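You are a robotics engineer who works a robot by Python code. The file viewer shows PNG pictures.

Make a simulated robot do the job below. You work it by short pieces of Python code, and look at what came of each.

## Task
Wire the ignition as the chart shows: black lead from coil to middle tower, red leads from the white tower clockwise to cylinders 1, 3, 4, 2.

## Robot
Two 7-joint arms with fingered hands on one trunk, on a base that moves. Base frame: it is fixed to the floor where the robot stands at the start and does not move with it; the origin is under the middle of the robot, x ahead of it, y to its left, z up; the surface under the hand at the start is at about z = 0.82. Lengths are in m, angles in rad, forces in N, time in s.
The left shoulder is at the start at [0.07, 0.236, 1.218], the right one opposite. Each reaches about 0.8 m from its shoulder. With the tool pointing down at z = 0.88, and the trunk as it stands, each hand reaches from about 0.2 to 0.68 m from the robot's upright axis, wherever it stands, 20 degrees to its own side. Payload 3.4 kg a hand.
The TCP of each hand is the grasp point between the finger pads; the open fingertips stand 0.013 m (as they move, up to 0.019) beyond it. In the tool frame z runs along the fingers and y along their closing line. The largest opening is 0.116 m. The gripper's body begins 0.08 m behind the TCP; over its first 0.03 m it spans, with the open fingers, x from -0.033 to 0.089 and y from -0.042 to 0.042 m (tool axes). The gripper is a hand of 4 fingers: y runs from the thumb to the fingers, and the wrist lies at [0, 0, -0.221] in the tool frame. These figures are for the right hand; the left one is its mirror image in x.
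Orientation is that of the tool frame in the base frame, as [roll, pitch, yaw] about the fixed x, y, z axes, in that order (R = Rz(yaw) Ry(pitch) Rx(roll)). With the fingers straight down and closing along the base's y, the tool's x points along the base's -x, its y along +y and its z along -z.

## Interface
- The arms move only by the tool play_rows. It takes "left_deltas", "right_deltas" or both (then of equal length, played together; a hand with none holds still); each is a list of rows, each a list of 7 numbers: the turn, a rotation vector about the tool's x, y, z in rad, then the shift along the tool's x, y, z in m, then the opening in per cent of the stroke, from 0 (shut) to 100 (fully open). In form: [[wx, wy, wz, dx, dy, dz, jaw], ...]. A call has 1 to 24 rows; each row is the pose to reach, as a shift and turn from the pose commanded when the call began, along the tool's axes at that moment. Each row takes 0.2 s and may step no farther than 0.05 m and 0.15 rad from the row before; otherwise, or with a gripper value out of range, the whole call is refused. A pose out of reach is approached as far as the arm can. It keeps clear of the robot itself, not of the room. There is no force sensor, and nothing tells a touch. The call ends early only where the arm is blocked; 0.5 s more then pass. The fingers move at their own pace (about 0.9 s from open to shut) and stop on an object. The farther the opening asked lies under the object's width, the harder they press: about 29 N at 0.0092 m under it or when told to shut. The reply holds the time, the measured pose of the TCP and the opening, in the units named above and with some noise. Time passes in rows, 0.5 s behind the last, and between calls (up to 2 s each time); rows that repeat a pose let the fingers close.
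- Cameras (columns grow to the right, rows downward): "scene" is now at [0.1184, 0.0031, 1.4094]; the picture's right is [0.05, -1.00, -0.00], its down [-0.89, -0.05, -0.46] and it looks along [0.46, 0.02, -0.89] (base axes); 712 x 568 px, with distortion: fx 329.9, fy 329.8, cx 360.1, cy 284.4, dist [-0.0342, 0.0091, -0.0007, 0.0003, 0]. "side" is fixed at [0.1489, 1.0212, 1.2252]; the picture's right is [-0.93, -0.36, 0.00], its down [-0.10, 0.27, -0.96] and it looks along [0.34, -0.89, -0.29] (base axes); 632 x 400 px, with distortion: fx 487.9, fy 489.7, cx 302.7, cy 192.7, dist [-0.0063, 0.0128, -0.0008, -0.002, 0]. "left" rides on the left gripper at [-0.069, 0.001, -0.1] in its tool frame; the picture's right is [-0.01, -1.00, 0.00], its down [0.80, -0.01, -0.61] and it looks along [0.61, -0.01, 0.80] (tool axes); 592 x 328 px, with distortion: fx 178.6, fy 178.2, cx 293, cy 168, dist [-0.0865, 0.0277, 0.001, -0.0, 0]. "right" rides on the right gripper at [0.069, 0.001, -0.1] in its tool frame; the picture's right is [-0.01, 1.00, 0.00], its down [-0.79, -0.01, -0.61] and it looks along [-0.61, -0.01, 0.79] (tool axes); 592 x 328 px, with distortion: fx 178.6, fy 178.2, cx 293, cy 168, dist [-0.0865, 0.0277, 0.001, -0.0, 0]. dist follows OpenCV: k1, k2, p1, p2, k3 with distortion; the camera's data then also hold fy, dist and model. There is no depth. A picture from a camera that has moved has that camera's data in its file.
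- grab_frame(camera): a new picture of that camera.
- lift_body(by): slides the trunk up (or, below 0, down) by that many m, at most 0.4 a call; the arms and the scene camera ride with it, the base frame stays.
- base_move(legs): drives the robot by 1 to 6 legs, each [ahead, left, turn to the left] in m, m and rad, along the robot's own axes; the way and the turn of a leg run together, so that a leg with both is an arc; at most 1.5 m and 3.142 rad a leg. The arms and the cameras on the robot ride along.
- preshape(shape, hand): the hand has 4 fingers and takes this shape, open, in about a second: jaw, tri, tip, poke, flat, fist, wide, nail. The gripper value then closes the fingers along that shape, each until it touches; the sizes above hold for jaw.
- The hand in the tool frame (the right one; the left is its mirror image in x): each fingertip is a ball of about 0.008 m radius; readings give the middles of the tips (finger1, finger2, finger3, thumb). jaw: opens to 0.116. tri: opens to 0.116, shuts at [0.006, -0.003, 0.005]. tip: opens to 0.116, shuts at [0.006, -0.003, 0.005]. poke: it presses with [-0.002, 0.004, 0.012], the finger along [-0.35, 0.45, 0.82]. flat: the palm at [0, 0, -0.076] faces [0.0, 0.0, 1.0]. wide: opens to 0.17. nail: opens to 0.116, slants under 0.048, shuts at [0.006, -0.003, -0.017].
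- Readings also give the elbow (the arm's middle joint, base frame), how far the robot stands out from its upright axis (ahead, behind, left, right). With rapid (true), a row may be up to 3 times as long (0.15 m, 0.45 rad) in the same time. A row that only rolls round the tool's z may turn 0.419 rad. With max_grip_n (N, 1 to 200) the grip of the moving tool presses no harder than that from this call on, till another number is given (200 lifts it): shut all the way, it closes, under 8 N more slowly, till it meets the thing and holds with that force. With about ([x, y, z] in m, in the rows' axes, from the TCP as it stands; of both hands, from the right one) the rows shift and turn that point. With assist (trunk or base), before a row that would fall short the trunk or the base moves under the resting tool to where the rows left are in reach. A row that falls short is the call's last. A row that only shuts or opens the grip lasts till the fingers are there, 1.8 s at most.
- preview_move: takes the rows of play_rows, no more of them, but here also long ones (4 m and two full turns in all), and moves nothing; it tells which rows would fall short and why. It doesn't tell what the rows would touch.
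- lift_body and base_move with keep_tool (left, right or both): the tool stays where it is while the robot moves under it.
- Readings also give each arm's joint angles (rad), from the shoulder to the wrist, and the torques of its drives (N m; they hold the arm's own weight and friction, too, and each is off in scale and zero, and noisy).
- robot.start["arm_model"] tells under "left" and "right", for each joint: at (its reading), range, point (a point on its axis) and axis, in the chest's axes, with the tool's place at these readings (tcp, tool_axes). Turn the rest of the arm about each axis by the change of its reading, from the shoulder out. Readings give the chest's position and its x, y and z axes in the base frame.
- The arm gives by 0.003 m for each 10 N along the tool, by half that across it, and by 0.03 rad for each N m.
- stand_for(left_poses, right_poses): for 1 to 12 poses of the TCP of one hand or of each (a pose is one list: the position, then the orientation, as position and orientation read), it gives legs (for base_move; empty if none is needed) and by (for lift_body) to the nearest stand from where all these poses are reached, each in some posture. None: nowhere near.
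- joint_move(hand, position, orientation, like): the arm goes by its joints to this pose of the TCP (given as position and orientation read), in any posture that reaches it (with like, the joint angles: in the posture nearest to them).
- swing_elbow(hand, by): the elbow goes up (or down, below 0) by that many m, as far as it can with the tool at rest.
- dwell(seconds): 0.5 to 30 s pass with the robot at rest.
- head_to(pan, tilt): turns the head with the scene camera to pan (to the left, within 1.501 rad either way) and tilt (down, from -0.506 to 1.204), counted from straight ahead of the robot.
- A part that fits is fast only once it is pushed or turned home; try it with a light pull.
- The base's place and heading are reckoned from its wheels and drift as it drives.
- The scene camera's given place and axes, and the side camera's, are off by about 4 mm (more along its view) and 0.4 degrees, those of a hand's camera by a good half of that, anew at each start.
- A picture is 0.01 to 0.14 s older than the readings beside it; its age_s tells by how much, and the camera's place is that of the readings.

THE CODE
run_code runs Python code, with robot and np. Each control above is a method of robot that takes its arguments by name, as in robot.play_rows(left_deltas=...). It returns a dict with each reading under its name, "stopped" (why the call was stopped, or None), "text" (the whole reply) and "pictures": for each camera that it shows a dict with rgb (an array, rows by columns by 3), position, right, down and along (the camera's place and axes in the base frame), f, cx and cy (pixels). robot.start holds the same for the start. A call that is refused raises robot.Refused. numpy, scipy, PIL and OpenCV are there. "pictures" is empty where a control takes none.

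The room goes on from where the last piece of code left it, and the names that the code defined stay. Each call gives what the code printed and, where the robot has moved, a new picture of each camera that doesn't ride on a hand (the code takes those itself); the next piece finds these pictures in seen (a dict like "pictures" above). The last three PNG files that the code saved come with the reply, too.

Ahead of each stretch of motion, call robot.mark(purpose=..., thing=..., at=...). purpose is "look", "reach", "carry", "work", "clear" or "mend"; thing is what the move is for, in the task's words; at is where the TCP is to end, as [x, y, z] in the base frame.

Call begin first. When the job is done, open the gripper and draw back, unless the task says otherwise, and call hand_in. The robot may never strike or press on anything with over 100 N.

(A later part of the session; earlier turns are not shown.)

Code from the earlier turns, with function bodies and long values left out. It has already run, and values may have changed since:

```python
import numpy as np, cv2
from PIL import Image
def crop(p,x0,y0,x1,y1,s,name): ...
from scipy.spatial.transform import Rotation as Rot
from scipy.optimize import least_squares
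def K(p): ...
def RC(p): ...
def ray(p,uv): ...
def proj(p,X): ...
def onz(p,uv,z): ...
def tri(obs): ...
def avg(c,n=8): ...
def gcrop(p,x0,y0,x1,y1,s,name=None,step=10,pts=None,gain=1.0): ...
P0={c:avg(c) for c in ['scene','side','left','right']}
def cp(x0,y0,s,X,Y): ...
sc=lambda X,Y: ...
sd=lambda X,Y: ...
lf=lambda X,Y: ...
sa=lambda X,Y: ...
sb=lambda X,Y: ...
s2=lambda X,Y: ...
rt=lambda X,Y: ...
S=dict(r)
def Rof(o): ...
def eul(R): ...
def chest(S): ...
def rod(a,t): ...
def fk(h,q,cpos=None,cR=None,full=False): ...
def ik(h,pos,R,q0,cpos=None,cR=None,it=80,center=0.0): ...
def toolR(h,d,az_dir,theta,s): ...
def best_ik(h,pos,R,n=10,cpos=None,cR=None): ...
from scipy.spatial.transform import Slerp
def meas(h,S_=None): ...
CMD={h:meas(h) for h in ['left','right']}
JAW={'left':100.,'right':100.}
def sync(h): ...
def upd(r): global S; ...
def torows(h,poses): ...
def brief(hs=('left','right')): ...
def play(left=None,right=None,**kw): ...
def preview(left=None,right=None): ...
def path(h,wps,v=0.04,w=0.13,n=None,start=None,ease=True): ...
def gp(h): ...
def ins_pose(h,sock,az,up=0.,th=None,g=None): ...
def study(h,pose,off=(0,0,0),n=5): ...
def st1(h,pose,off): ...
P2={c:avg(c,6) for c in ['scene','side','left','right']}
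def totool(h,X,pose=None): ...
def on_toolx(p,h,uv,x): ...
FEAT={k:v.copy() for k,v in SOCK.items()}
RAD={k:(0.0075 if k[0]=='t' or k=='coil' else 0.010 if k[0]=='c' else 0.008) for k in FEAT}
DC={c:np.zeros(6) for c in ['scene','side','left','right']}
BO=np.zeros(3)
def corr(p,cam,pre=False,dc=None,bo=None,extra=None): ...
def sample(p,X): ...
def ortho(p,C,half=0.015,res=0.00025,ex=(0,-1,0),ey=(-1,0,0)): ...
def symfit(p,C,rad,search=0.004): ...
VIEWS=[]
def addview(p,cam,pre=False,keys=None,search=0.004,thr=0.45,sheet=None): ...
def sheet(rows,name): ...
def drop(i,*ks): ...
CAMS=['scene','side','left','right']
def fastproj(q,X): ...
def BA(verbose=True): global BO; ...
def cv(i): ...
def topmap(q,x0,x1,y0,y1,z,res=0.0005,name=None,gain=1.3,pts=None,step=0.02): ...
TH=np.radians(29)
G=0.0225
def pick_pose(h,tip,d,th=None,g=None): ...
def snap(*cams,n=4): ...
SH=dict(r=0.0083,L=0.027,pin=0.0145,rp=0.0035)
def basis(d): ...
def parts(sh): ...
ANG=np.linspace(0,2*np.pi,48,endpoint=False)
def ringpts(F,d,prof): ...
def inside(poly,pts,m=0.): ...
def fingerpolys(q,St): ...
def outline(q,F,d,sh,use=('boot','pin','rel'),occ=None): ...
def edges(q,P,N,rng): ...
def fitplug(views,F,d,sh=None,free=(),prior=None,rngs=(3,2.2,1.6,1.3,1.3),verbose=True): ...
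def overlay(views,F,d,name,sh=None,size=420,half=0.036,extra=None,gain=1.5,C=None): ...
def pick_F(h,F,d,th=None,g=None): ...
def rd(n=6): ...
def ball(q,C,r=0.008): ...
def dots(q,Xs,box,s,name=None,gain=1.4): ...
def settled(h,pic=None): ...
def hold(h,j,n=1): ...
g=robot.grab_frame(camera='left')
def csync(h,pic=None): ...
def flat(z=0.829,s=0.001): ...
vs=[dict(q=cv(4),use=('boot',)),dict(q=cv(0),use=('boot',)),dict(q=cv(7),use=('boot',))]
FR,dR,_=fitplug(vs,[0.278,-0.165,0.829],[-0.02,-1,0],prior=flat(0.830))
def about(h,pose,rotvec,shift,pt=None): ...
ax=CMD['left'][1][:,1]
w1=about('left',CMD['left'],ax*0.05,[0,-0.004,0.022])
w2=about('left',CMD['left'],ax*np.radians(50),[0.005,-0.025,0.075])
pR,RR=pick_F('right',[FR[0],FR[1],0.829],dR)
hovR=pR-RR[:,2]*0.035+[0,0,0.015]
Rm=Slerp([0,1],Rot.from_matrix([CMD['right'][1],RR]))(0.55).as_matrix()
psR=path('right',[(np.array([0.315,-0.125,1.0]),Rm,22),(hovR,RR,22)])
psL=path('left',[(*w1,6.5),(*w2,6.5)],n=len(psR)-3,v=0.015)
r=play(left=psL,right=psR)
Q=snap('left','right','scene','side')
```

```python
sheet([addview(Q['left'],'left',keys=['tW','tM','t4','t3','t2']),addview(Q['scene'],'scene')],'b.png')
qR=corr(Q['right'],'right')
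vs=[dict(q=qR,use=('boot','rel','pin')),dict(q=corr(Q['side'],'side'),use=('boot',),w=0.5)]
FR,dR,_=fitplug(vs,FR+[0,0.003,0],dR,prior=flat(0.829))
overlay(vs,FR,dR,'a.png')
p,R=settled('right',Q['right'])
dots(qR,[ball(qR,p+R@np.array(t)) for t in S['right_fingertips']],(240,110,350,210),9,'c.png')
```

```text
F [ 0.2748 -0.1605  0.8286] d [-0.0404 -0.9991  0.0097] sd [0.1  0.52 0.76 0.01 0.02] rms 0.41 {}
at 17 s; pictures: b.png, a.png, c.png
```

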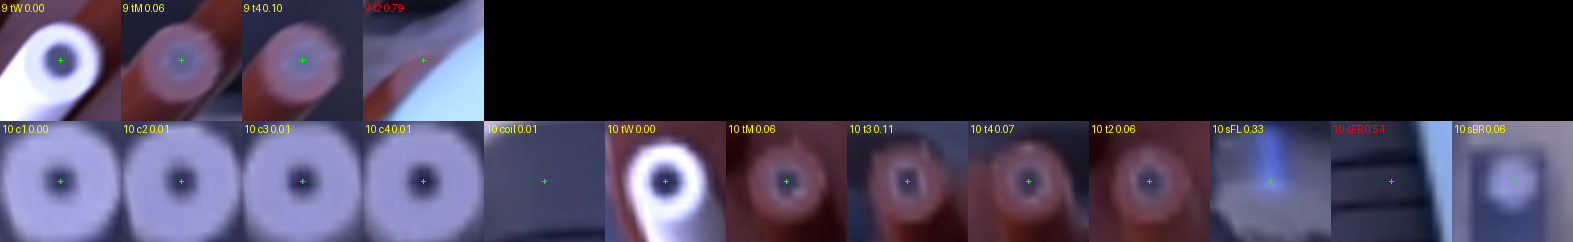

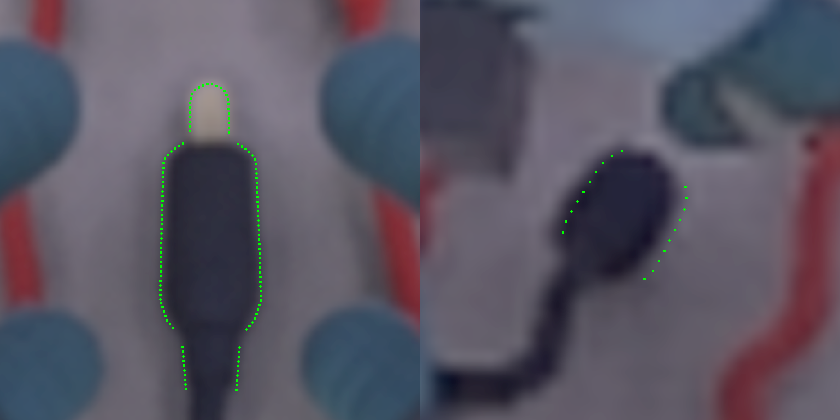

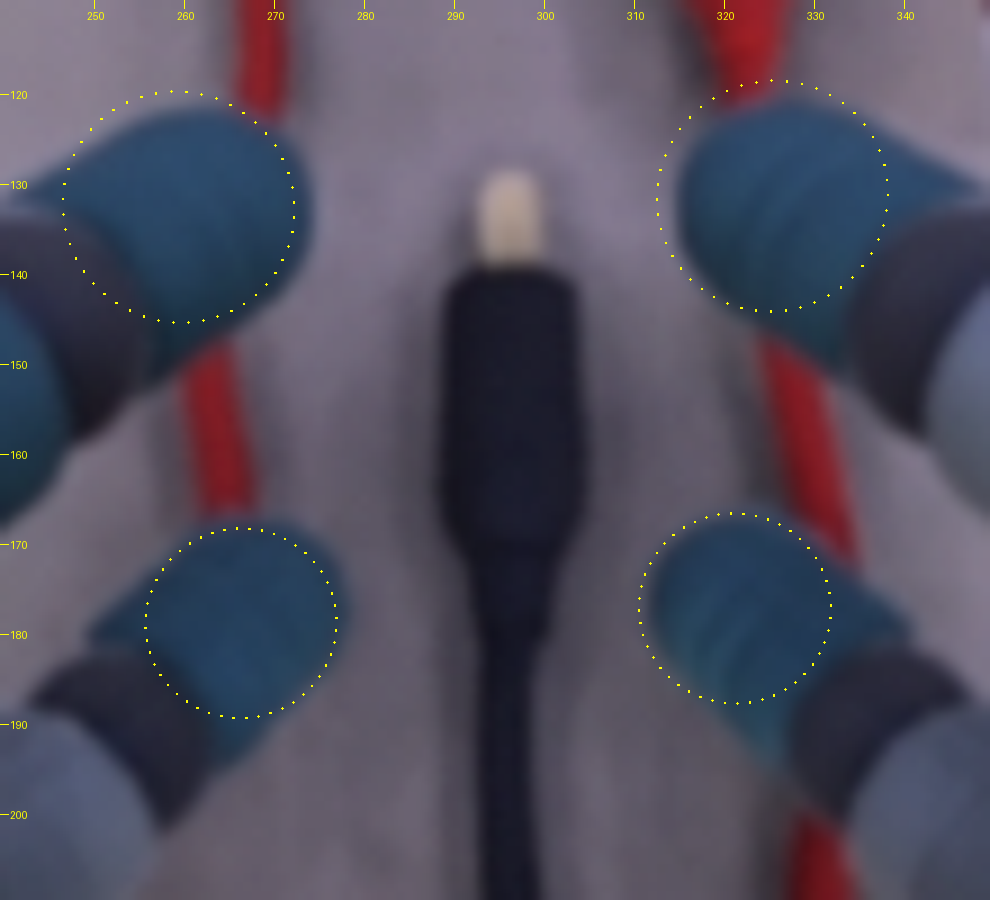

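```python
drop(10,'coil','sFL','sFR');BA()
GPIX={'left':(292.9,176.5),'right':(295.1,177.7)}
def gp(h):
    nom=np.array([-0.019 if h=='right' else 0.019,0,0.005])
    pic=robot.start['pictures'][h];p,R=settled(h,pic);o,d=ray(corr(pic,h),GPIX[h]);o=R.T@(o-p);d=R.T@d
    return o+d*((nom-o)@d)
GP={h:gp(h) for h in ['left','right']};print(GP)
gp_calc=gp
def gp(h): return GP[h]
qR=corr(Q['right'],'right')
FR,dR,_=fitplug([dict(q=qR,use=('boot','rel','pin'))],FR,dR,prior=flat(0.829,0.0005))
```

```text
scene 13 rms 0.05 max coil 0.13 ex [ 0.   0.   0.  -0.2  0.2  0.3]
left 8 rms 0.12 max sFR 0.35 ex [ 0.1  0.1  0.  -0.3  0.3  0.3]
right 8 rms 0.13 max sFR 0.36 ex [-0.1  0.2  0.1 -0.8 -0.6  0.4]
left 6 rms 0.15 max sFR 0.38 ex [-0.3 -0.   0.2 -0.1  0.2 -0.5]
scene 12 rms 0.06 max t2 0.13 ex [-0.  -0.  -0.   0.1 -0.  -0.2]
left 6 rms 0.16 max sFR 0.41 ex [ 0.1 -0.1 -0.2  0.2 -0.2  0.3]
right 6 rms 0.12 max t2 0.22 ex [ 0.1 -0.2 -0.1  0.5  0.3 -0.4]
side 12 rms 0.13 max t2 0.34 ex [ 0.  -0.   0.   0.   0.1 -0. ]
left 1 rms 0.09 max sFL 0.12 ex [-0.1 -0.   0.   0.  -0.1 -0.1]
left 3 rms 0.04 max t4 0.09 ex [ 0.1 -0.  -0.   0.1 -0.1 -0.1]
scene 10 rms 0.05 max t4 0.15 ex [-0.  -0.  -0.  -0.  -0.1 -0.1]
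scene [ 1.9 -2.2 -0.5 -3.   2.2  1. ] +- [1.3 1.5 1.7 2.4 2.3 1.8]
side [ 1.8 -1.6  2.1  1.7  2.2 -0.6] +- [2.  2.  2.7 2.3 2.3 2.7]
left [ 0.8 -0.2  0.3 -0.2  1.8 -0.6] +- [0.5 0.7 1.3 1.7 1.6 1.8]
right [ 0.  -0.6  3.2 -3.8 -3.7 -0.2] +- [1.  1.2 1.4 2.3 2.3 1.9]
bo [ 1.2664 -0.5673  2.2329]
c1 [0.6337 0.3646 0.9442] [1.2 0.8 1.2]
c2 [0.6315 0.2848 0.9442] [1.1 0.8 1.2]
c3 [0.6292 0.205  0.9442] [1.1 0.8 1.2]
c4 [0.627  0.1252 0.9442] [1.2 0.8 1.2]
coil [0.4769 0.3987 0.95  ] [0.8 0.6 1.1]
tW [0.4327 0.2556 0.9503] [0.8 0.5 1. ]
tM [0.4574 0.2294 0.9503] [0.8 0.5 1. ]
t3 [0.4836 0.2542 0.9504] [0.9 0.6 1. ]
t4 [0.4821 0.2034 0.9504] [0.8 0.5 1. ]
t2 [0.4315 0.2048 0.9503] [0.8 0.5 1. ]
sFL [0.4027 0.4461 0.833 ] [0.8 0.9 1. ]
sFR [0.3923 0.0571 0.833 ] [1.  0.7 1.1]
sBR [0.6914 0.0492 0.833 ] [1.9 1.2 1.2]
{'left': array([ 0.0186, -0.0003,  0.0053]), 'right': array([-0.0189,  0.0009,  0.0051])}
F [ 0.2753 -0.1611  0.8275] d [-0.0399 -0.9986  0.0343] sd [0.1  0.72 1.07 0.01 0.03] rms 0.41 {}
at 17 s; pictures: none, as the robot has not moved
```

```python
def grasp(h,F,d,z=0.829,j0=19,jc=0,th=None,g=None):
    csync(h)
    pp,Rp=pick_F(h,[F[0],F[1],z],d,th,g);JAW[h]=j0
    ps=path(h,[(pp-Rp[:,2]*0.016+[0,0,0.001],Rp,j0),(pp,Rp,j0)],v=0.011)
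    ps+=[(pp,Rp,j0),(pp,Rp,jc),(pp,Rp,jc)]
    r=play(**{h:ps});brief([h]);print(S[h+'_fingertips']);return r
r=grasp('right',FR,dR,jc=6.5)
Q=snap('right','left')
print((settled('right',Q['right'])[0]-CMD['right'][0])*1e3)
gcrop(Q['right'],220,90,370,220,7,'a.png',step=10,gain=1.6)
```

```text
right p [ 0.2768 -0.1425  0.8493] err mm [-0.1  0.9  1.3] rot [-0. -0.  0.] gap 0.0118 q [1.487, 0.164, -2.426, 1.908, -1.653, 1.81, 1.895] elb [0.34, -0.1538, 1.1782]
t 18.9 chest [0.0034, 0.1097, 1.2193] stopped None
[[0.0188, 0.0051, 0.0003], [-0.0191, 0.0144, 0.0035], [-0.019, -0.0128, 0.0034], [0.0192, -0.006, 0.0004]]
[ 0.684  -0.2358 -2.2444]
at 19 s; pictures: scene, side, a.png
```

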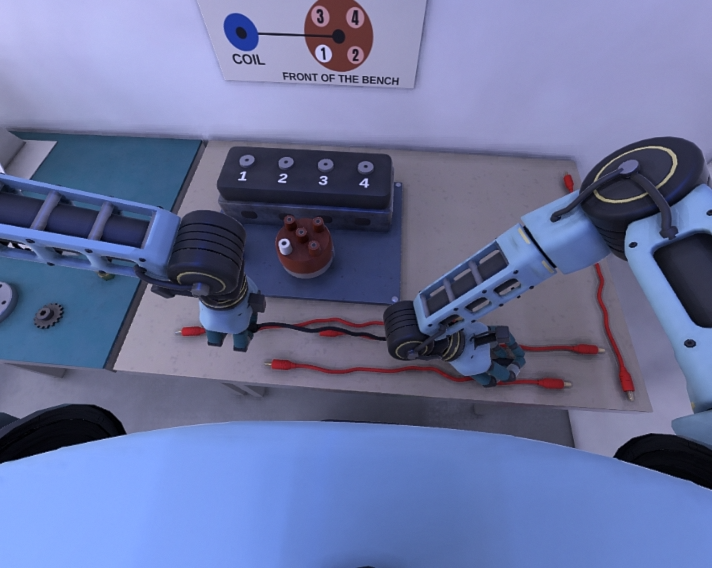

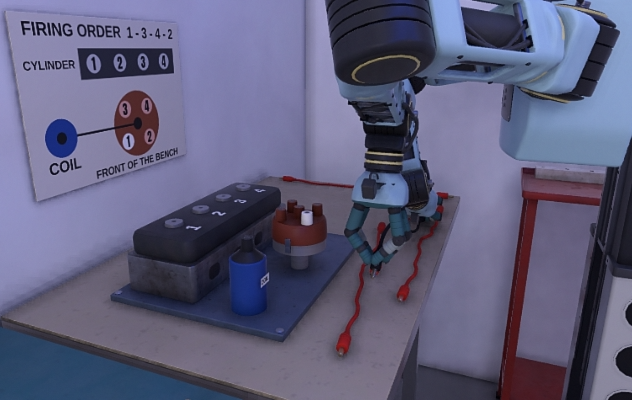

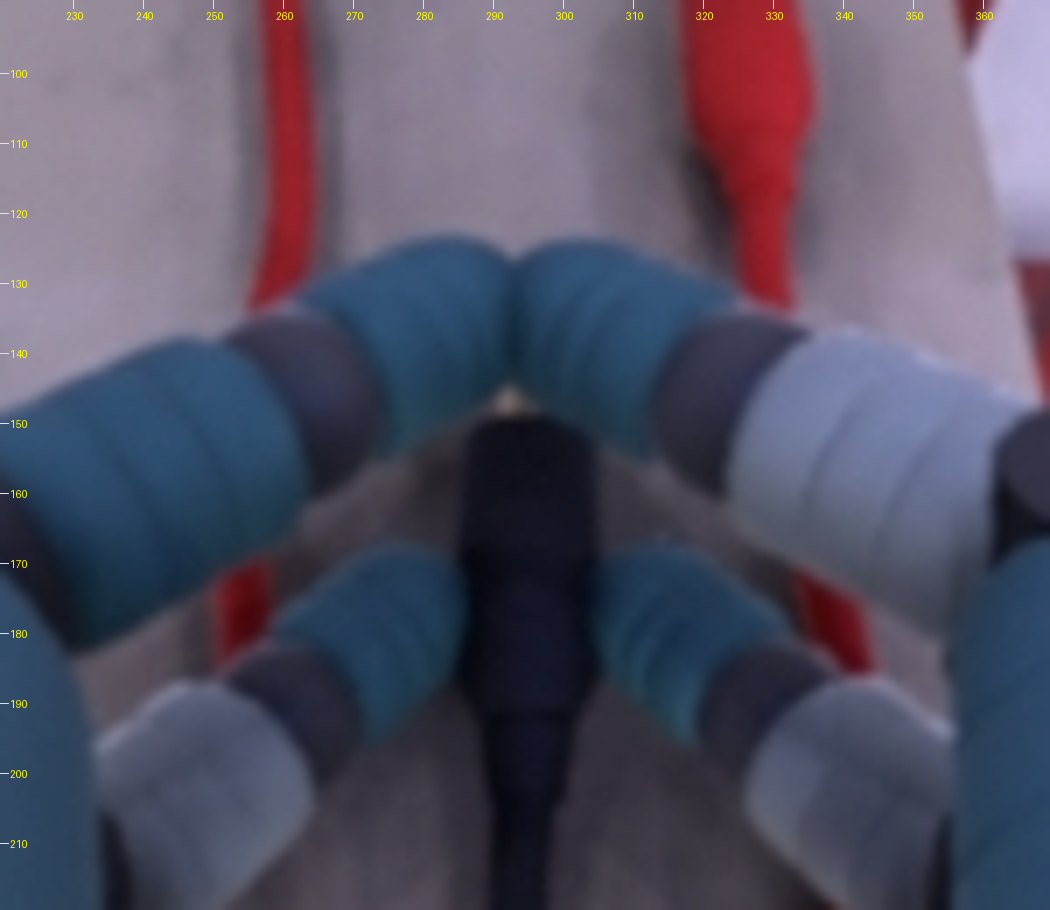

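```python
qR2=corr(Q['right'],'right')
print('reading-camera',(meas('right')[0]-settled('right',Q['right'])[0])*1e3)
for nm,F0,d0 in [('C_R',[0.2448,-0.236,0.829],[0,-1,0]),('B_R',[0.3095,-0.3135,0.829],[0,-1,0]),('D_N',[0.2365,-0.351,0.829],[-1,0,0])]:
    print(nm)
    for q in (cv(4),qR,qR2):
        fitplug([dict(q=q,use=('boot','rel'))],F0,d0,prior=lambda F,d:np.array([(F[2]-0.829)/0.00005,d[2]/0.002]),rngs=(4,3,2,1.5,1.3))
a=topmap(qR,0.19,0.45,-0.40,-0.15,0.824,0.0004);b=topmap(qR2,0.19,0.45,-0.40,-0.15,0.824,0.0004)
Image.fromarray(np.hstack([a,b])).save('a.png')
```

```text
reading-camera [-0.7645  1.1368  3.5541]
C_R
F [ 0.2455 -0.2357  0.829 ] d [-0.0301 -0.9995  0.    ] sd [0.25 0.47 0.05 0.01 0.  ] rms 0.31 {}
F [ 0.2438 -0.2339  0.829 ] d [-0.0166 -0.9999 -0.    ] sd [0.21 0.44 0.05 0.01 0.  ] rms 0.29 {}
F [ 0.2445 -0.2321  0.829 ] d [-0.0227 -0.9997 -0.0001] sd [0.18 0.35 0.05 0.01 0.  ] rms 0.37 {}
B_R
F [ 0.3104 -0.3129  0.829 ] d [-0.0218 -0.9998  0.    ] sd [0.26 0.6  0.05 0.01 0.  ] rms 0.3 {}
F [ 0.3066 -0.3095  0.829 ] d [-0.0234 -0.9997 -0.0001] sd [0.23 0.67 0.05 0.01 0.  ] rms 0.26 {}
F [ 0.3061 -0.307   0.829 ] d [-0.0204 -0.9998 -0.0001] sd [0.22 0.69 0.05 0.01 0.  ] rms 0.38 {}
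D_N
F [ 0.2382 -0.353   0.829 ] d [-0.9998  0.0197  0.    ] sd [0.41 0.28 0.05 0.01 0.01] rms 0.38 {}
F [ 0.2354 -0.3526  0.829 ] d [-0.9977 -0.0675 -0.    ] sd [0.46 0.46 0.05 0.02 0.01] rms 0.39 {}
F [ 0.2363 -0.3456  0.829 ] d [-1.      0.0045  0.0002] sd [0.31 0.38 0.05 0.01 0.01] rms 0.4 {}
at 19 s; pictures: a.png
```

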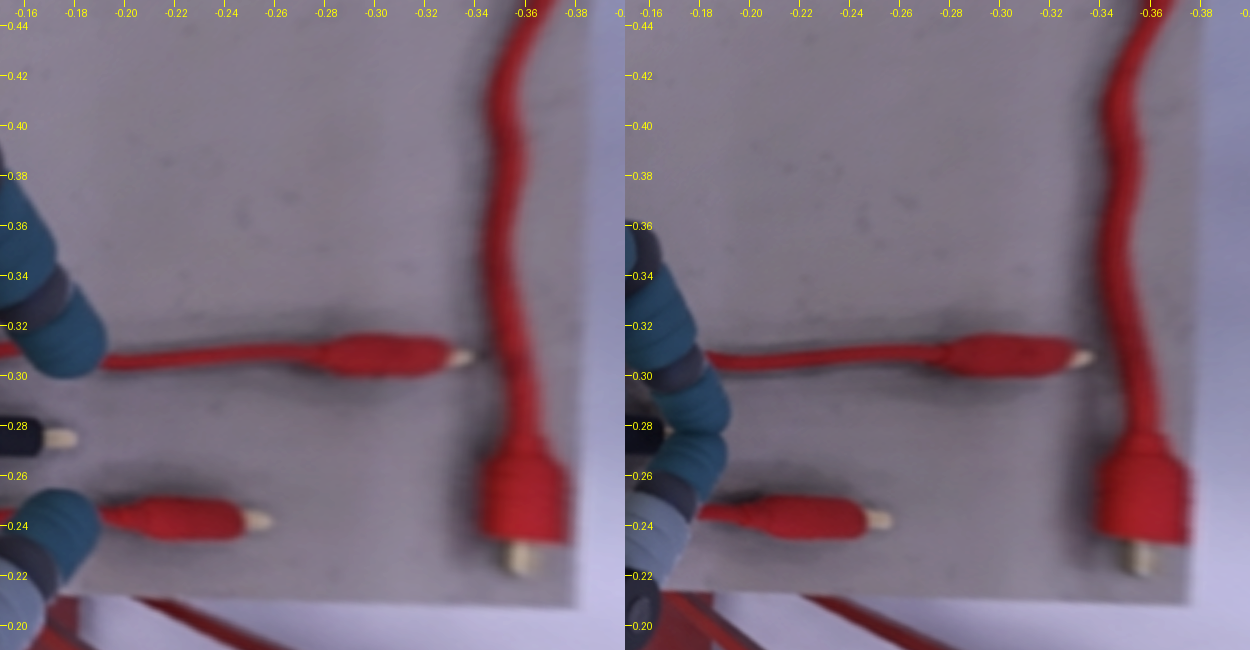

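```python
def toolview(h,pic):
    """the corrected hand camera in the tool frame"""
    p,R=settled(h,pic);q=corr(pic,h);q=dict(q);q.pop('_f',None)
    q['position']=R.T@(q['position']-p)
    for k in ['right','down','along']: q[k]=R.T@q[k]
    return q
def handocc(q,h,pose=None,St=None):
    St=dict(St or S);far='right' if h=='left' else 'left'
    if pose is not None: St[h+'_position']=pose[0];St[h+'_orientation']=eul(pose[1])
    St[far+'_fingertips']=[]
    return fingerpolys(q,St)
def dnom(h,th=None):
    th=th or TH;return np.array([(1 if h=='right' else -1)*np.sin(th),0,np.cos(th)])
HELD={}
def fitheld(h,pic,name=None,th=None):
    q=toolview(h,pic);occ=[o[0] for o in handocc(q,h,(np.zeros(3),np.eye(3)))]
    g0=gp(h)+[0,0,-0.0015];d0=dnom(h,th);n0=np.cross(d0,[0,1,0])
    def prior(F,d):
        e=(g0-F)-d*((g0-F)@d);return np.array([e@n0/0.001,(d@n0)/0.05])
    v=[dict(q=q,use=('boot','rel'),occ=occ)]
    F,d,_=fitplug(v,g0+d0*G,d0,prior=prior)
    print(h,'g',((F-g0)@d).round(4),'off-axis',(((g0-F)-d*((g0-F)@d))*1e3).round(1),'theta',np.degrees(np.arctan2(abs(d[0]),d[2])).round(1),'side',np.degrees(np.arcsin(d[1])).round(1))
    if name: overlay(v,F,d,name)
    HELD[h]=(F,d);return F,d
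fitheld('left',Q['left'],'a.png');fitheld('right',Q['right'],'b.png')
def place(h,face,az,held=None):
    """tool pose that has the held plug upright with its face at `face`, hand leaning toward az"""
    F,d=held or HELD[h];u=np.array([np.cos(np.radians(az)),np.sin(np.radians(az)),0])
    ut=-np.array([0,0,1.]);ut=ut-d*(ut@d);ut/=np.linalg.norm(ut)
    dn=np.array([0,0,-1.]);R=np.array([dn,u,np.cross(dn,u)]).T@np.array([d,ut,np.cross(d,ut)])
    return np.array(face)-R@F,R
def atgrip(h,gpos,R): return np.array(gpos)-R@gp(h),R
def slerp(R0,R1,t): return Slerp([0,1],Rot.from_matrix([R0,R1]))(t).as_matrix()
UP=0.015+0.023
CMD['left']=meas('left');CMD['right']=meas('right')
hL=place('left',FEAT['coil']+[0,0,UP],115);hR=place('right',FEAT['tM']+[0,0,UP],-90)
RL0=CMD['left'][1];RR0=CMD['right'][1];gR=CMD['right'][0]+RR0@gp('right')
RL90=place('left',FEAT['coil'],95)[1]
wR=[(*atgrip('right',gR+[0.002,0.012,0.03],slerp(RR0,hR[1],0.08)),6.5),(*atgrip('right',[0.32,0.03,0.97],slerp(RR0,hR[1],0.6)),6.5),(*atgrip('right',[0.385,0.195,1.025],hR[1]),6.5),(*hR,6.5)]
wL=[(*atgrip('left',[0.335,0.335,0.965],slerp(RL0,RL90,0.45)),6.5),(*atgrip('left',[0.40,0.39,1.025],RL90),6.5),(*hL,6.5)]
psR=path('right',wR,v=0.032,w=0.11);psL=path('left',wL,n=len(psR)-2);psL=hold('left',6.5,2)+psL
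print(len(psR),len(psL),[round(float(np.linalg.norm(a[0]-b[0])),2) for a,b in zip(psL,psR)])
print(preview(left=psL,right=psR))
```

```text
F [ 0.0071 -0.0007  0.0215] d [-0.5516  0.0023  0.8341] sd [0.57 0.09 0.55 0.03 0.04] rms 0.54 {}
left g 0.0211 off-axis [-0.2  0.4 -0.1] theta 33.5 side 0.1
F [-0.0088  0.0011  0.0243] d [0.4896 0.0155 0.8718] sd [1.24 0.25 1.4  0.04 0.01] rms 0.27 {}
right g 0.023 off-axis [ 1.2  0.1 -0.7] theta 29.3 side 0.9
17 17 [0.45, 0.44, 0.44, 0.43, 0.42, 0.4, 0.39, 0.37, 0.36, 0.34, 0.32, 0.29, 0.26, 0.24, 0.23, 0.22, 0.21]
every row is in reach
left fingertips at the last pose, as now bent (base frame): [[0.458, 0.426, 0.992], [0.465, 0.393, 1.011], [0.49, 0.404, 1.011], [0.468, 0.431, 0.992]]
right fingertips at the last pose, as now bent (base frame): [[0.455, 0.192, 0.996], [0.444, 0.227, 1.011], [0.471, 0.228, 1.011], [0.467, 0.193, 0.995]]
at 19 s; pictures: scene, side, a.png, b.png
```

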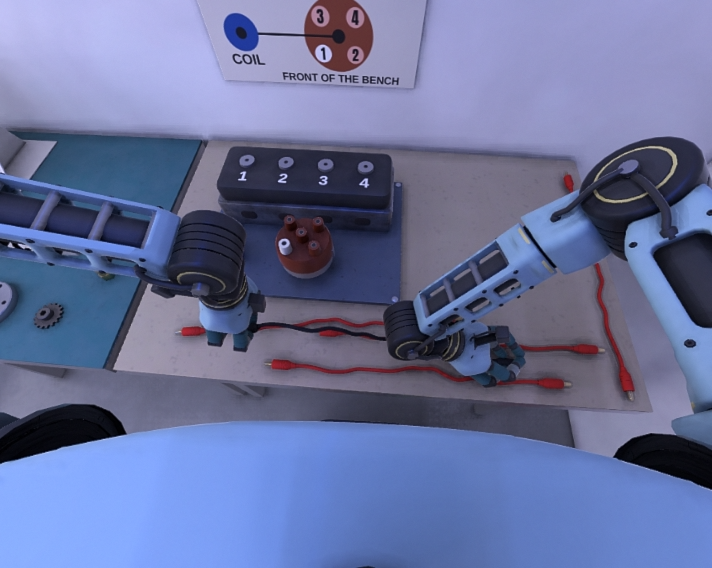

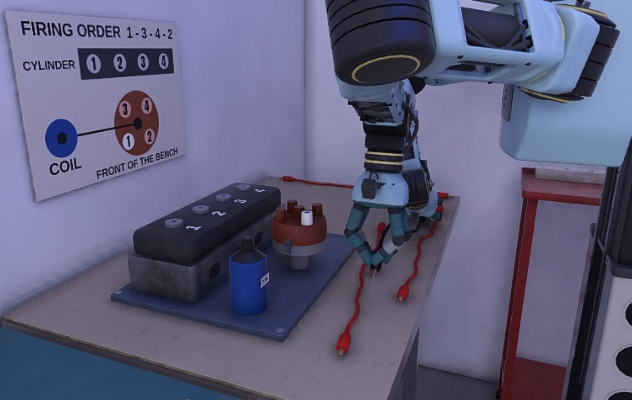

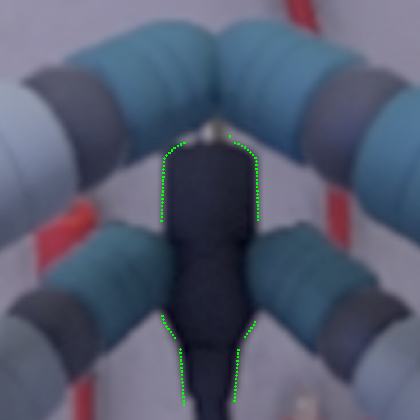

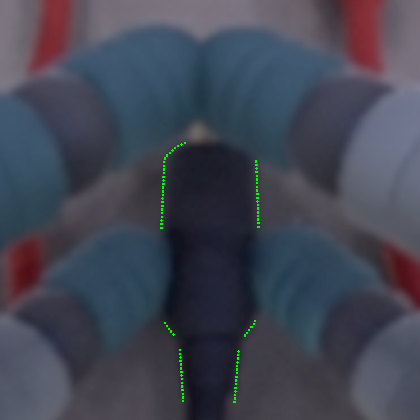

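```python
robot.mark(purpose="carry",thing="black lead",at=hL[0].tolist())
r=play(left=psL,right=psR);brief();print(S['left_fingertips'],S['right_fingertips'])
Q=snap('left','right','scene','side',n=6)
for h in ['left','right']: print(h,'settled-cmd',(settled(h,Q[h])[0]-CMD[h][0])*1e3)
Image.fromarray(np.vstack([Q['left']['rgb'],Q['right']['rgb']])).resize((1184,1312),Image.BICUBIC).save('a.png')
gcrop(Q['side'],170,90,370,290,5,'b.png',step=20,gain=1.4)
gcrop(Q['scene'],150,140,370,290,6,'c.png',step=20,gain=1.4)
```

```text
left p [0.4681 0.4143 1.0036] err mm [-0.7 -0.3  1.5] rot [-0.002  0.006  0.002] gap 0.0119 q [1.922, 1.473, -2.025, 1.878, -1.129, 1.051, 0.695] elb [0.1266, 0.6132, 1.2223]
right p [0.4599 0.2109 1.0067] err mm [1.1 1.  1.5] rot [-0.001  0.005  0.002] gap 0.0118 q [1.58, 0.295, -1.635, 1.566, -1.389, 1.023, 1.182] elb [0.3412, -0.1778, 1.2188]
t 22.9 chest [0.004, 0.1104, 1.2177] stopped None
[[-0.0185, 0.0051, 0.0015], [0.0192, 0.0128, 0.0036], [0.0191, -0.0137, 0.0035], [-0.0191, -0.0066, 0.0012]] [[0.0188, 0.0051, 0.0003], [-0.0193, 0.0129, 0.0044], [-0.019, -0.0128, 0.0034], [0.0192, -0.006, 0.0004]]
left settled-cmd [ 1.434  -1.8112  2.4106]
right settled-cmd [1.7847 2.4155 0.0394]
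at 23 s; pictures: scene, side, a.png, b.png, c.png
```

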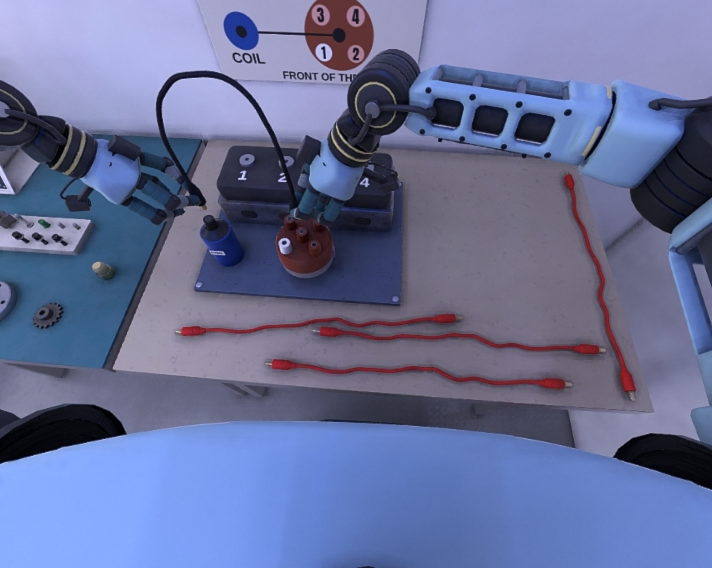

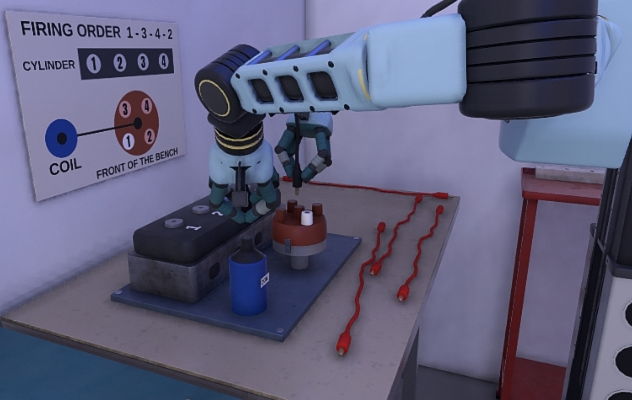

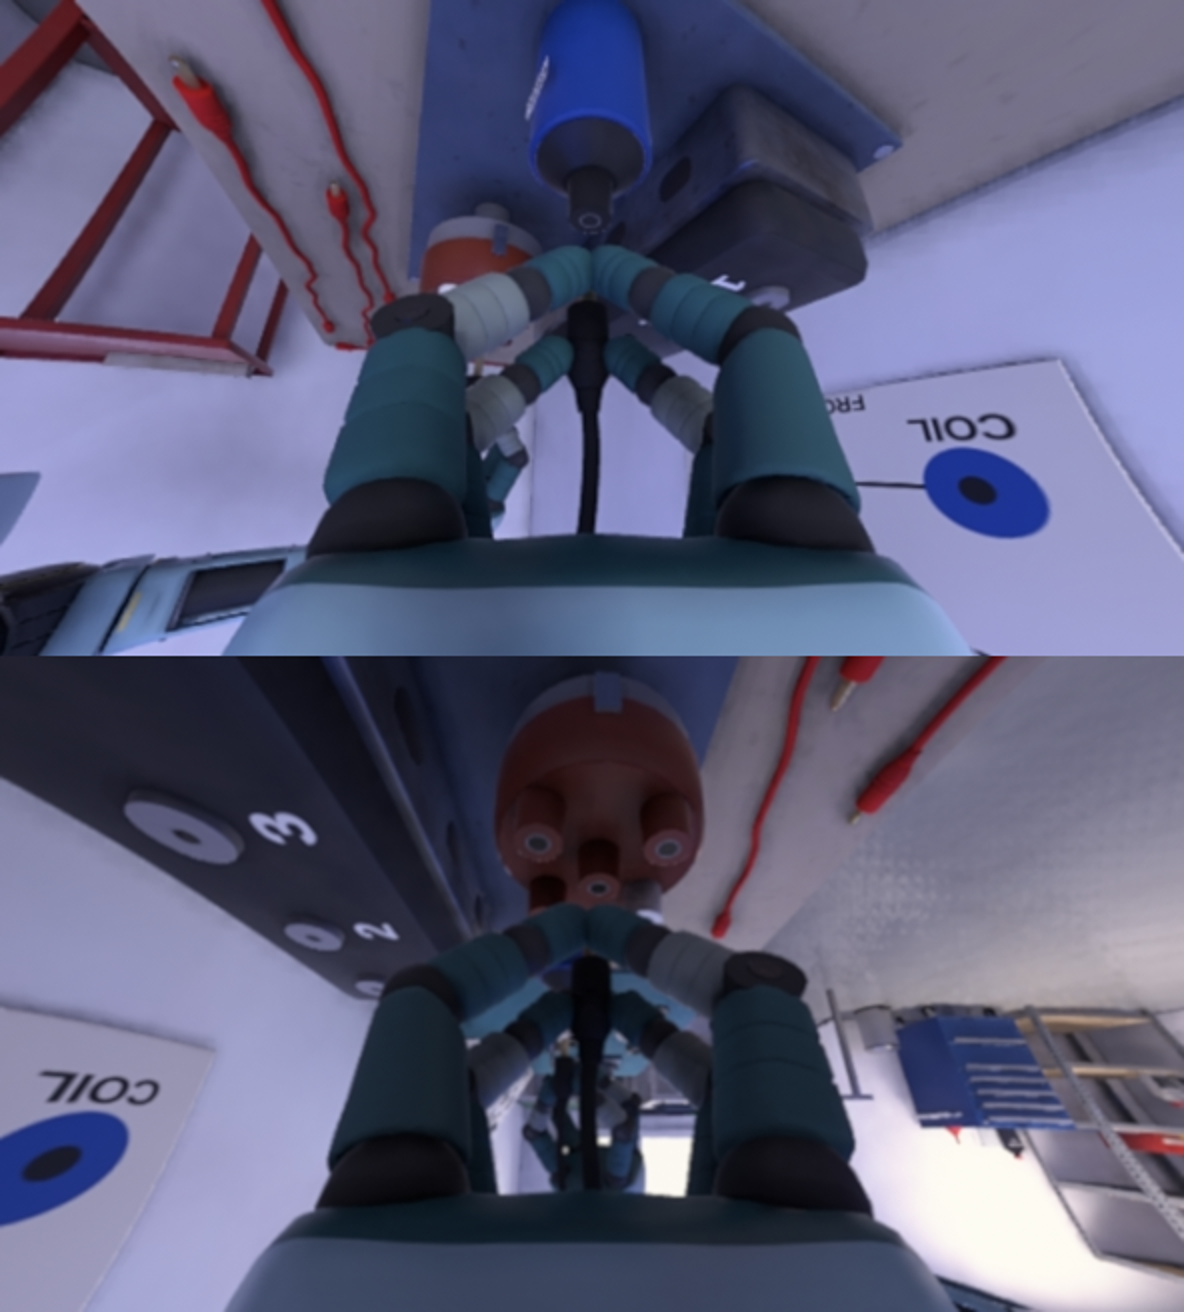

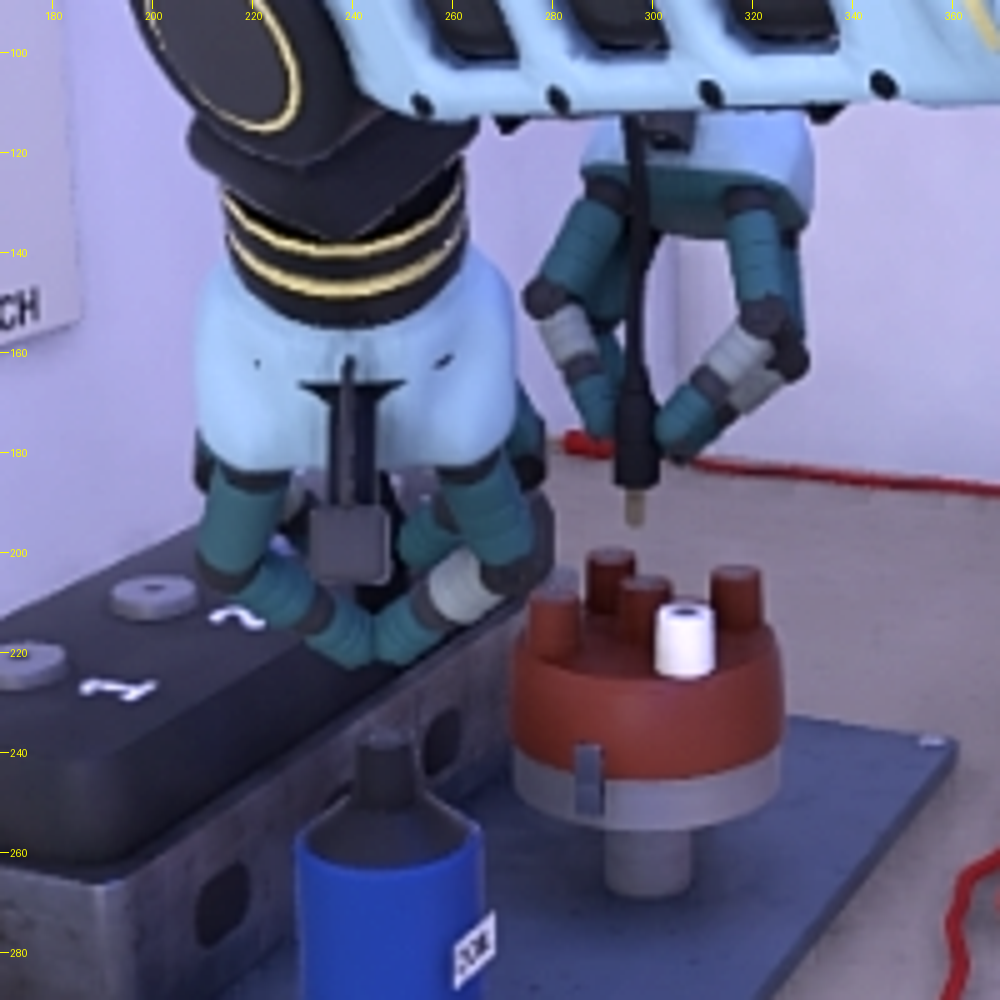

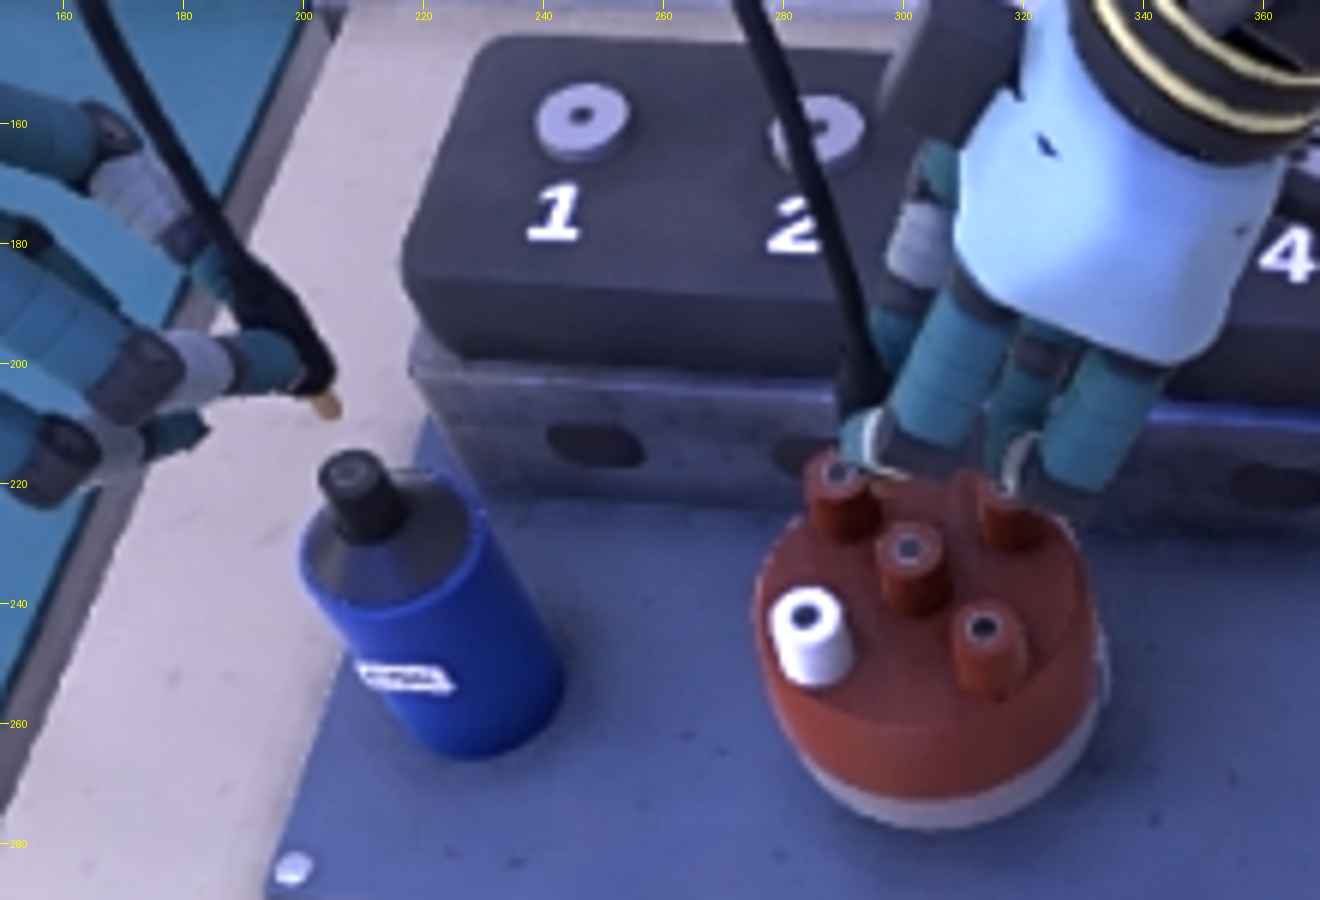

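```python
FEAT['sBL']=tri([(cv(7),np.array(cp(100,160,3.5,64,463))),(corr(Q['left'],'left'),np.array((441.3,75.6)))])[0];RAD['sBL']=0.008;print(FEAT['sBL'])
n0=len(VIEWS)
sheet([addview(Q['left'],'left',keys=['coil','sBL']),addview(Q['right'],'right',keys=['tM','t4','t2','c3','c2']),addview(Q['scene'],'scene',keys=['c1','coil','tW','tM','t3','t2','sFL','sFR'])],'a.png')
import inspect
EXS={'left':[1.2e-3]*3+[2e-3]*3,'right':[1.2e-3]*3+[2e-3]*3,'scene':[5e-4]*3+[1e-3]*3,'side':[1e-4]*3+[1e-4]*3}
def BA(verbose=True,last=99):
    global BO
    keys=list(FEAT)
    x0=np.r_[np.concatenate([DC[c] for c in CAMS]),BO,np.concatenate([FEAT[k] for k in keys]),np.concatenate([v.get('ex',np.zeros(6)) for v in VIEWS])]
    def unpack(x):
        return {c:x[6*i:6*i+6] for i,c in enumerate(CAMS)},x[24:27],dict(zip(keys,x[27:27+3*len(keys)].reshape(-1,3))),x[27+3*len(keys):].reshape(-1,6)
    def res(x,rep=False):
        dc,bo,F,ex=unpack(x);out=[]
        for n,(v,e) in enumerate(zip(VIEWS,ex)):
            q=corr(v['p'],v['cam'],v['pre'],dc[v['cam']],bo,e);ks=list(v['obs'])
            if ks:
                d=fastproj(q,np.array([F[k] for k in ks]))-np.array([v['obs'][k] for k in ks])
                w=np.array([0.5 if k[0]=='s' else 0.3 if v['cam']=='side' else 0.15 for k in ks])[:,None]
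                out.append((d/w).ravel())
                if rep and n>=len(VIEWS)-last: print(n,v['cam'],len(ks),'rms',np.sqrt((d**2).mean()).round(2),'max',ks[np.abs(d).max(1).argmax()],np.abs(d).max().round(2),'ex',(e*1e3).round(1))
            out.append(e/np.array(EXS[v['cam']]))
        for c in CAMS:
            s=1 if c in('scene','side') else 0.55
            out.append(dc[c]/(s*np.array([.003,.003,.005,.005,.005,.005])))
        out.append(bo/np.array([.003,.003,.004]))
        tz=np.array([F[k][2] for k in ['tW','tM','t3','t4','t2']]);out.append((tz-tz.mean())/1e-4)
        cz=np.array([F[k][2] for k in ['c1','c2','c3','c4']]);out.append((cz-cz.mean())/1e-4)
        sz=np.array([F[k][2] for k in keys if k[0]=='s']);out.append((sz-sz.mean())/5e-4)
        return np.concatenate(out)
    sol=least_squares(res,x0,x_scale=1e-3,loss='soft_l1',f_scale=2.0,max_nfev=12)
    dc,bo,F,ex=unpack(sol.x)
    for c in CAMS: DC[c]=dc[c].copy()
    BO=bo.copy()
    for k in keys: FEAT[k]=F[k].copy()
    for v,e in zip(VIEWS,ex): v['ex']=e.copy()
    if verbose:
        res(sol.x,True)
        for c in CAMS: print(c,(DC[c]*1e3).round(1))
        print({k:FEAT[k].round(4).tolist() for k in keys})
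VIEWS[7]['obs']['sBL']=np.array(cp(100,160,3.5,64,463))
BA()
```

```text
[0.7027 0.4381 0.8337]
0 scene 13 rms 0.04 max sBR 0.12 ex [ 0.1  0.   0.1 -0.2  0.3  0.4]
1 left 8 rms 0.11 max sFR 0.36 ex [ 0.3  0.4  0.  -0.4  0.3  0.4]
2 right 8 rms 0.13 max sFR 0.39 ex [ 0.3  0.4  0.5 -1.4 -0.9  0.1]
3 left 6 rms 0.16 max sFR 0.49 ex [-0.4  0.   0.5 -0.2  0.9 -0.7]
4 scene 12 rms 0.06 max sFL 0.13 ex [ 0.  -0.  -0.1  0.1  0.1 -0.2]
5 left 6 rms 0.13 max sFR 0.38 ex [ 0.4  0.2 -0.3 -0.  -0.6  0.5]
6 right 6 rms 0.14 max sFR 0.32 ex [ 0.4 -0.   0.5  0.5 -0.1 -0.3]
7 side 13 rms 0.13 max t2 0.35 ex [ 0. -0. -0.  0.  0. -0.]
8 left 1 rms 0.04 max sFL 0.06 ex [-0.1 -0.2 -0.1  0.1 -0.1 -0.1]
9 left 3 rms 0.02 max t4 0.04 ex [ 0.5 -0.1 -0.   0.3 -0.1 -0.3]
10 scene 10 rms 0.05 max t2 0.15 ex [-0.  -0.  -0.  -0.  -0.1 -0.1]
11 left 2 rms 0.07 max sBL 0.12 ex [-0.7 -0.5 -0.2  0.1 -0.2  0.1]
12 right 5 rms 0.06 max c2 0.11 ex [-0.7 -0.7 -1.5 -0.2 -0.8 -0. ]
13 scene 8 rms 0.05 max sFL 0.15 ex [-0.1 -0.  -0.   0.  -0.1  0. ]
scene [ 1.6 -2.2 -0.9 -3.   2.2  1.2]
side [ 1.8 -1.6  1.5  1.9  2.3 -0.9]
left [ 0.4 -0.1  0.1 -0.1  1.5 -0.5]
right [-0.1 -0.8  1.4 -4.2 -5.  -0.4]
{'c1': [0.6338, 0.3649, 0.9443], 'c2': [0.6315, 0.285, 0.9442], 'c3': [0.6293, 0.2053, 0.9442], 'c4': [0.627, 0.1254, 0.9443], 'coil': [0.4768, 0.399, 0.9501], 'tW': [0.4325, 0.2558, 0.9505], 'tM': [0.4573, 0.2297, 0.9505], 't3': [0.4834, 0.2545, 0.9505], 't4': [0.4819, 0.2036, 0.9506], 't2': [0.4312, 0.2051, 0.9505], 'sFL': [0.4026, 0.4465, 0.8331], 'sFR': [0.3921, 0.0573, 0.833], 'sBR': [0.6913, 0.0493, 0.833], 'sBL': [0.7025, 0.4381, 0.8331]}
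at 23 s; pictures: a.png
```

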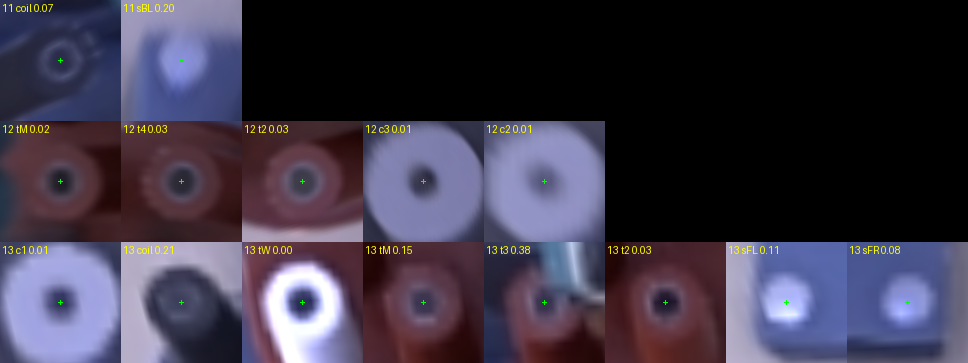

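```python
def regtool(i):
    v=VIEWS[i];h=v['cam'];qt=toolview(h,v['p']);q=cv(i)
    R=np.array([q['right'],q['down'],q['along']]).T@np.array([qt['right'],qt['down'],qt['along']])
    return q['position']-R@qt['position'],R
def fitup(h,ih,others,name,useh=('boot','rel'),soft=1.0,init=None):
    p,R=regtool(ih);Ft,dt=init or HELD[h];F=p+R@Ft;d=R@dt;vs=[]
    for q,use,w in [(cv(ih),useh,1)]+others:
        dist=np.linalg.norm(F-d*0.01-q['position'])
        occ=[o for o,A,B in handocc(q,h,(p,R)) if min(np.linalg.norm(A-q['position']),np.linalg.norm(B-q['position']))<dist+0.004]
        vs.append(dict(q=q,use=use,occ=occ,w=w))
    g0=p+R@(gp(h)+[0,0,-0.0015]);d0=R@dnom(h);n0=np.cross(d0,R[:,1])
    def prior(F,d):
        e=(g0-F)-d*((g0-F)@d);return np.array([e@n0/0.0015/soft,(d@n0)/0.12/soft])
    F,d,_=fitplug(vs,F,d,prior=prior,rngs=(2.2,1.8,1.4,1.3,1.3))
    Ft=R.T@(F-p);dt=R.T@d;HELD[h]=(Ft,dt)
    print(h,'g',((F-g0)@d).round(4),'off-axis',(R.T@((g0-F)-d*((g0-F)@d))*1e3).round(1),'theta',np.degrees(np.arctan2(abs(dt[0]),dt[2])).round(1),'side',np.degrees(np.arcsin(dt[1])).round(1),'tip',F+d*SH['pin'])
    return F,d,vs
def ring(C,r): return np.array(C)+r*np.c_[np.cos(ANG),np.sin(ANG),0*ANG][::2]
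qs=corr(Q['side'],'side')
FL_,dL_,vs=fitup('left',11,[(cv(13),('boot','pin','rel'),1)],None)
overlay(vs,FL_,dL_,'a.png',half=0.045,extra=[ring(FEAT['coil'],0.004)],C=FL_,size=500);print('tip-sock',(FL_+dL_*0.015-FEAT['coil'])*1e3)
FR_,dR_,vs=fitup('right',12,[(cv(13),('boot','rel'),0.7),(qs,('boot','pin','rel'),1)],None)
overlay(vs,FR_,dR_,'b.png',half=0.045,extra=[ring(FEAT['tM'],0.004)],C=FR_,size=500);print('tip-sock',(FR_+dR_*0.015-FEAT['tM'])*1e3)
```

```text
F [0.478  0.3941 0.99  ] d [-0.012  -0.0265 -0.9996] sd [0.12 0.17 0.17 0.01 0.01] rms 0.47 {}
left g 0.0213 off-axis [-2.2  0.  -1.4] theta 32.4 side 1.2 tip [0.4778 0.3937 0.975 ]
tip-sock [ 1.0132 -5.3603 24.8504]
F [0.4604 0.2327 0.9879] d [ 0.0025  0.0536 -0.9986] sd [0.12 0.47 0.22 0.01 0.02] rms 0.45 {}
right g 0.0236 off-axis [ 2.3  0.4 -1.1] theta 26.1 side 0.7 tip [0.4604 0.2335 0.9729]
tip-sock [ 3.1201  3.8338 22.3559]
at 23 s; pictures: a.png, b.png
```

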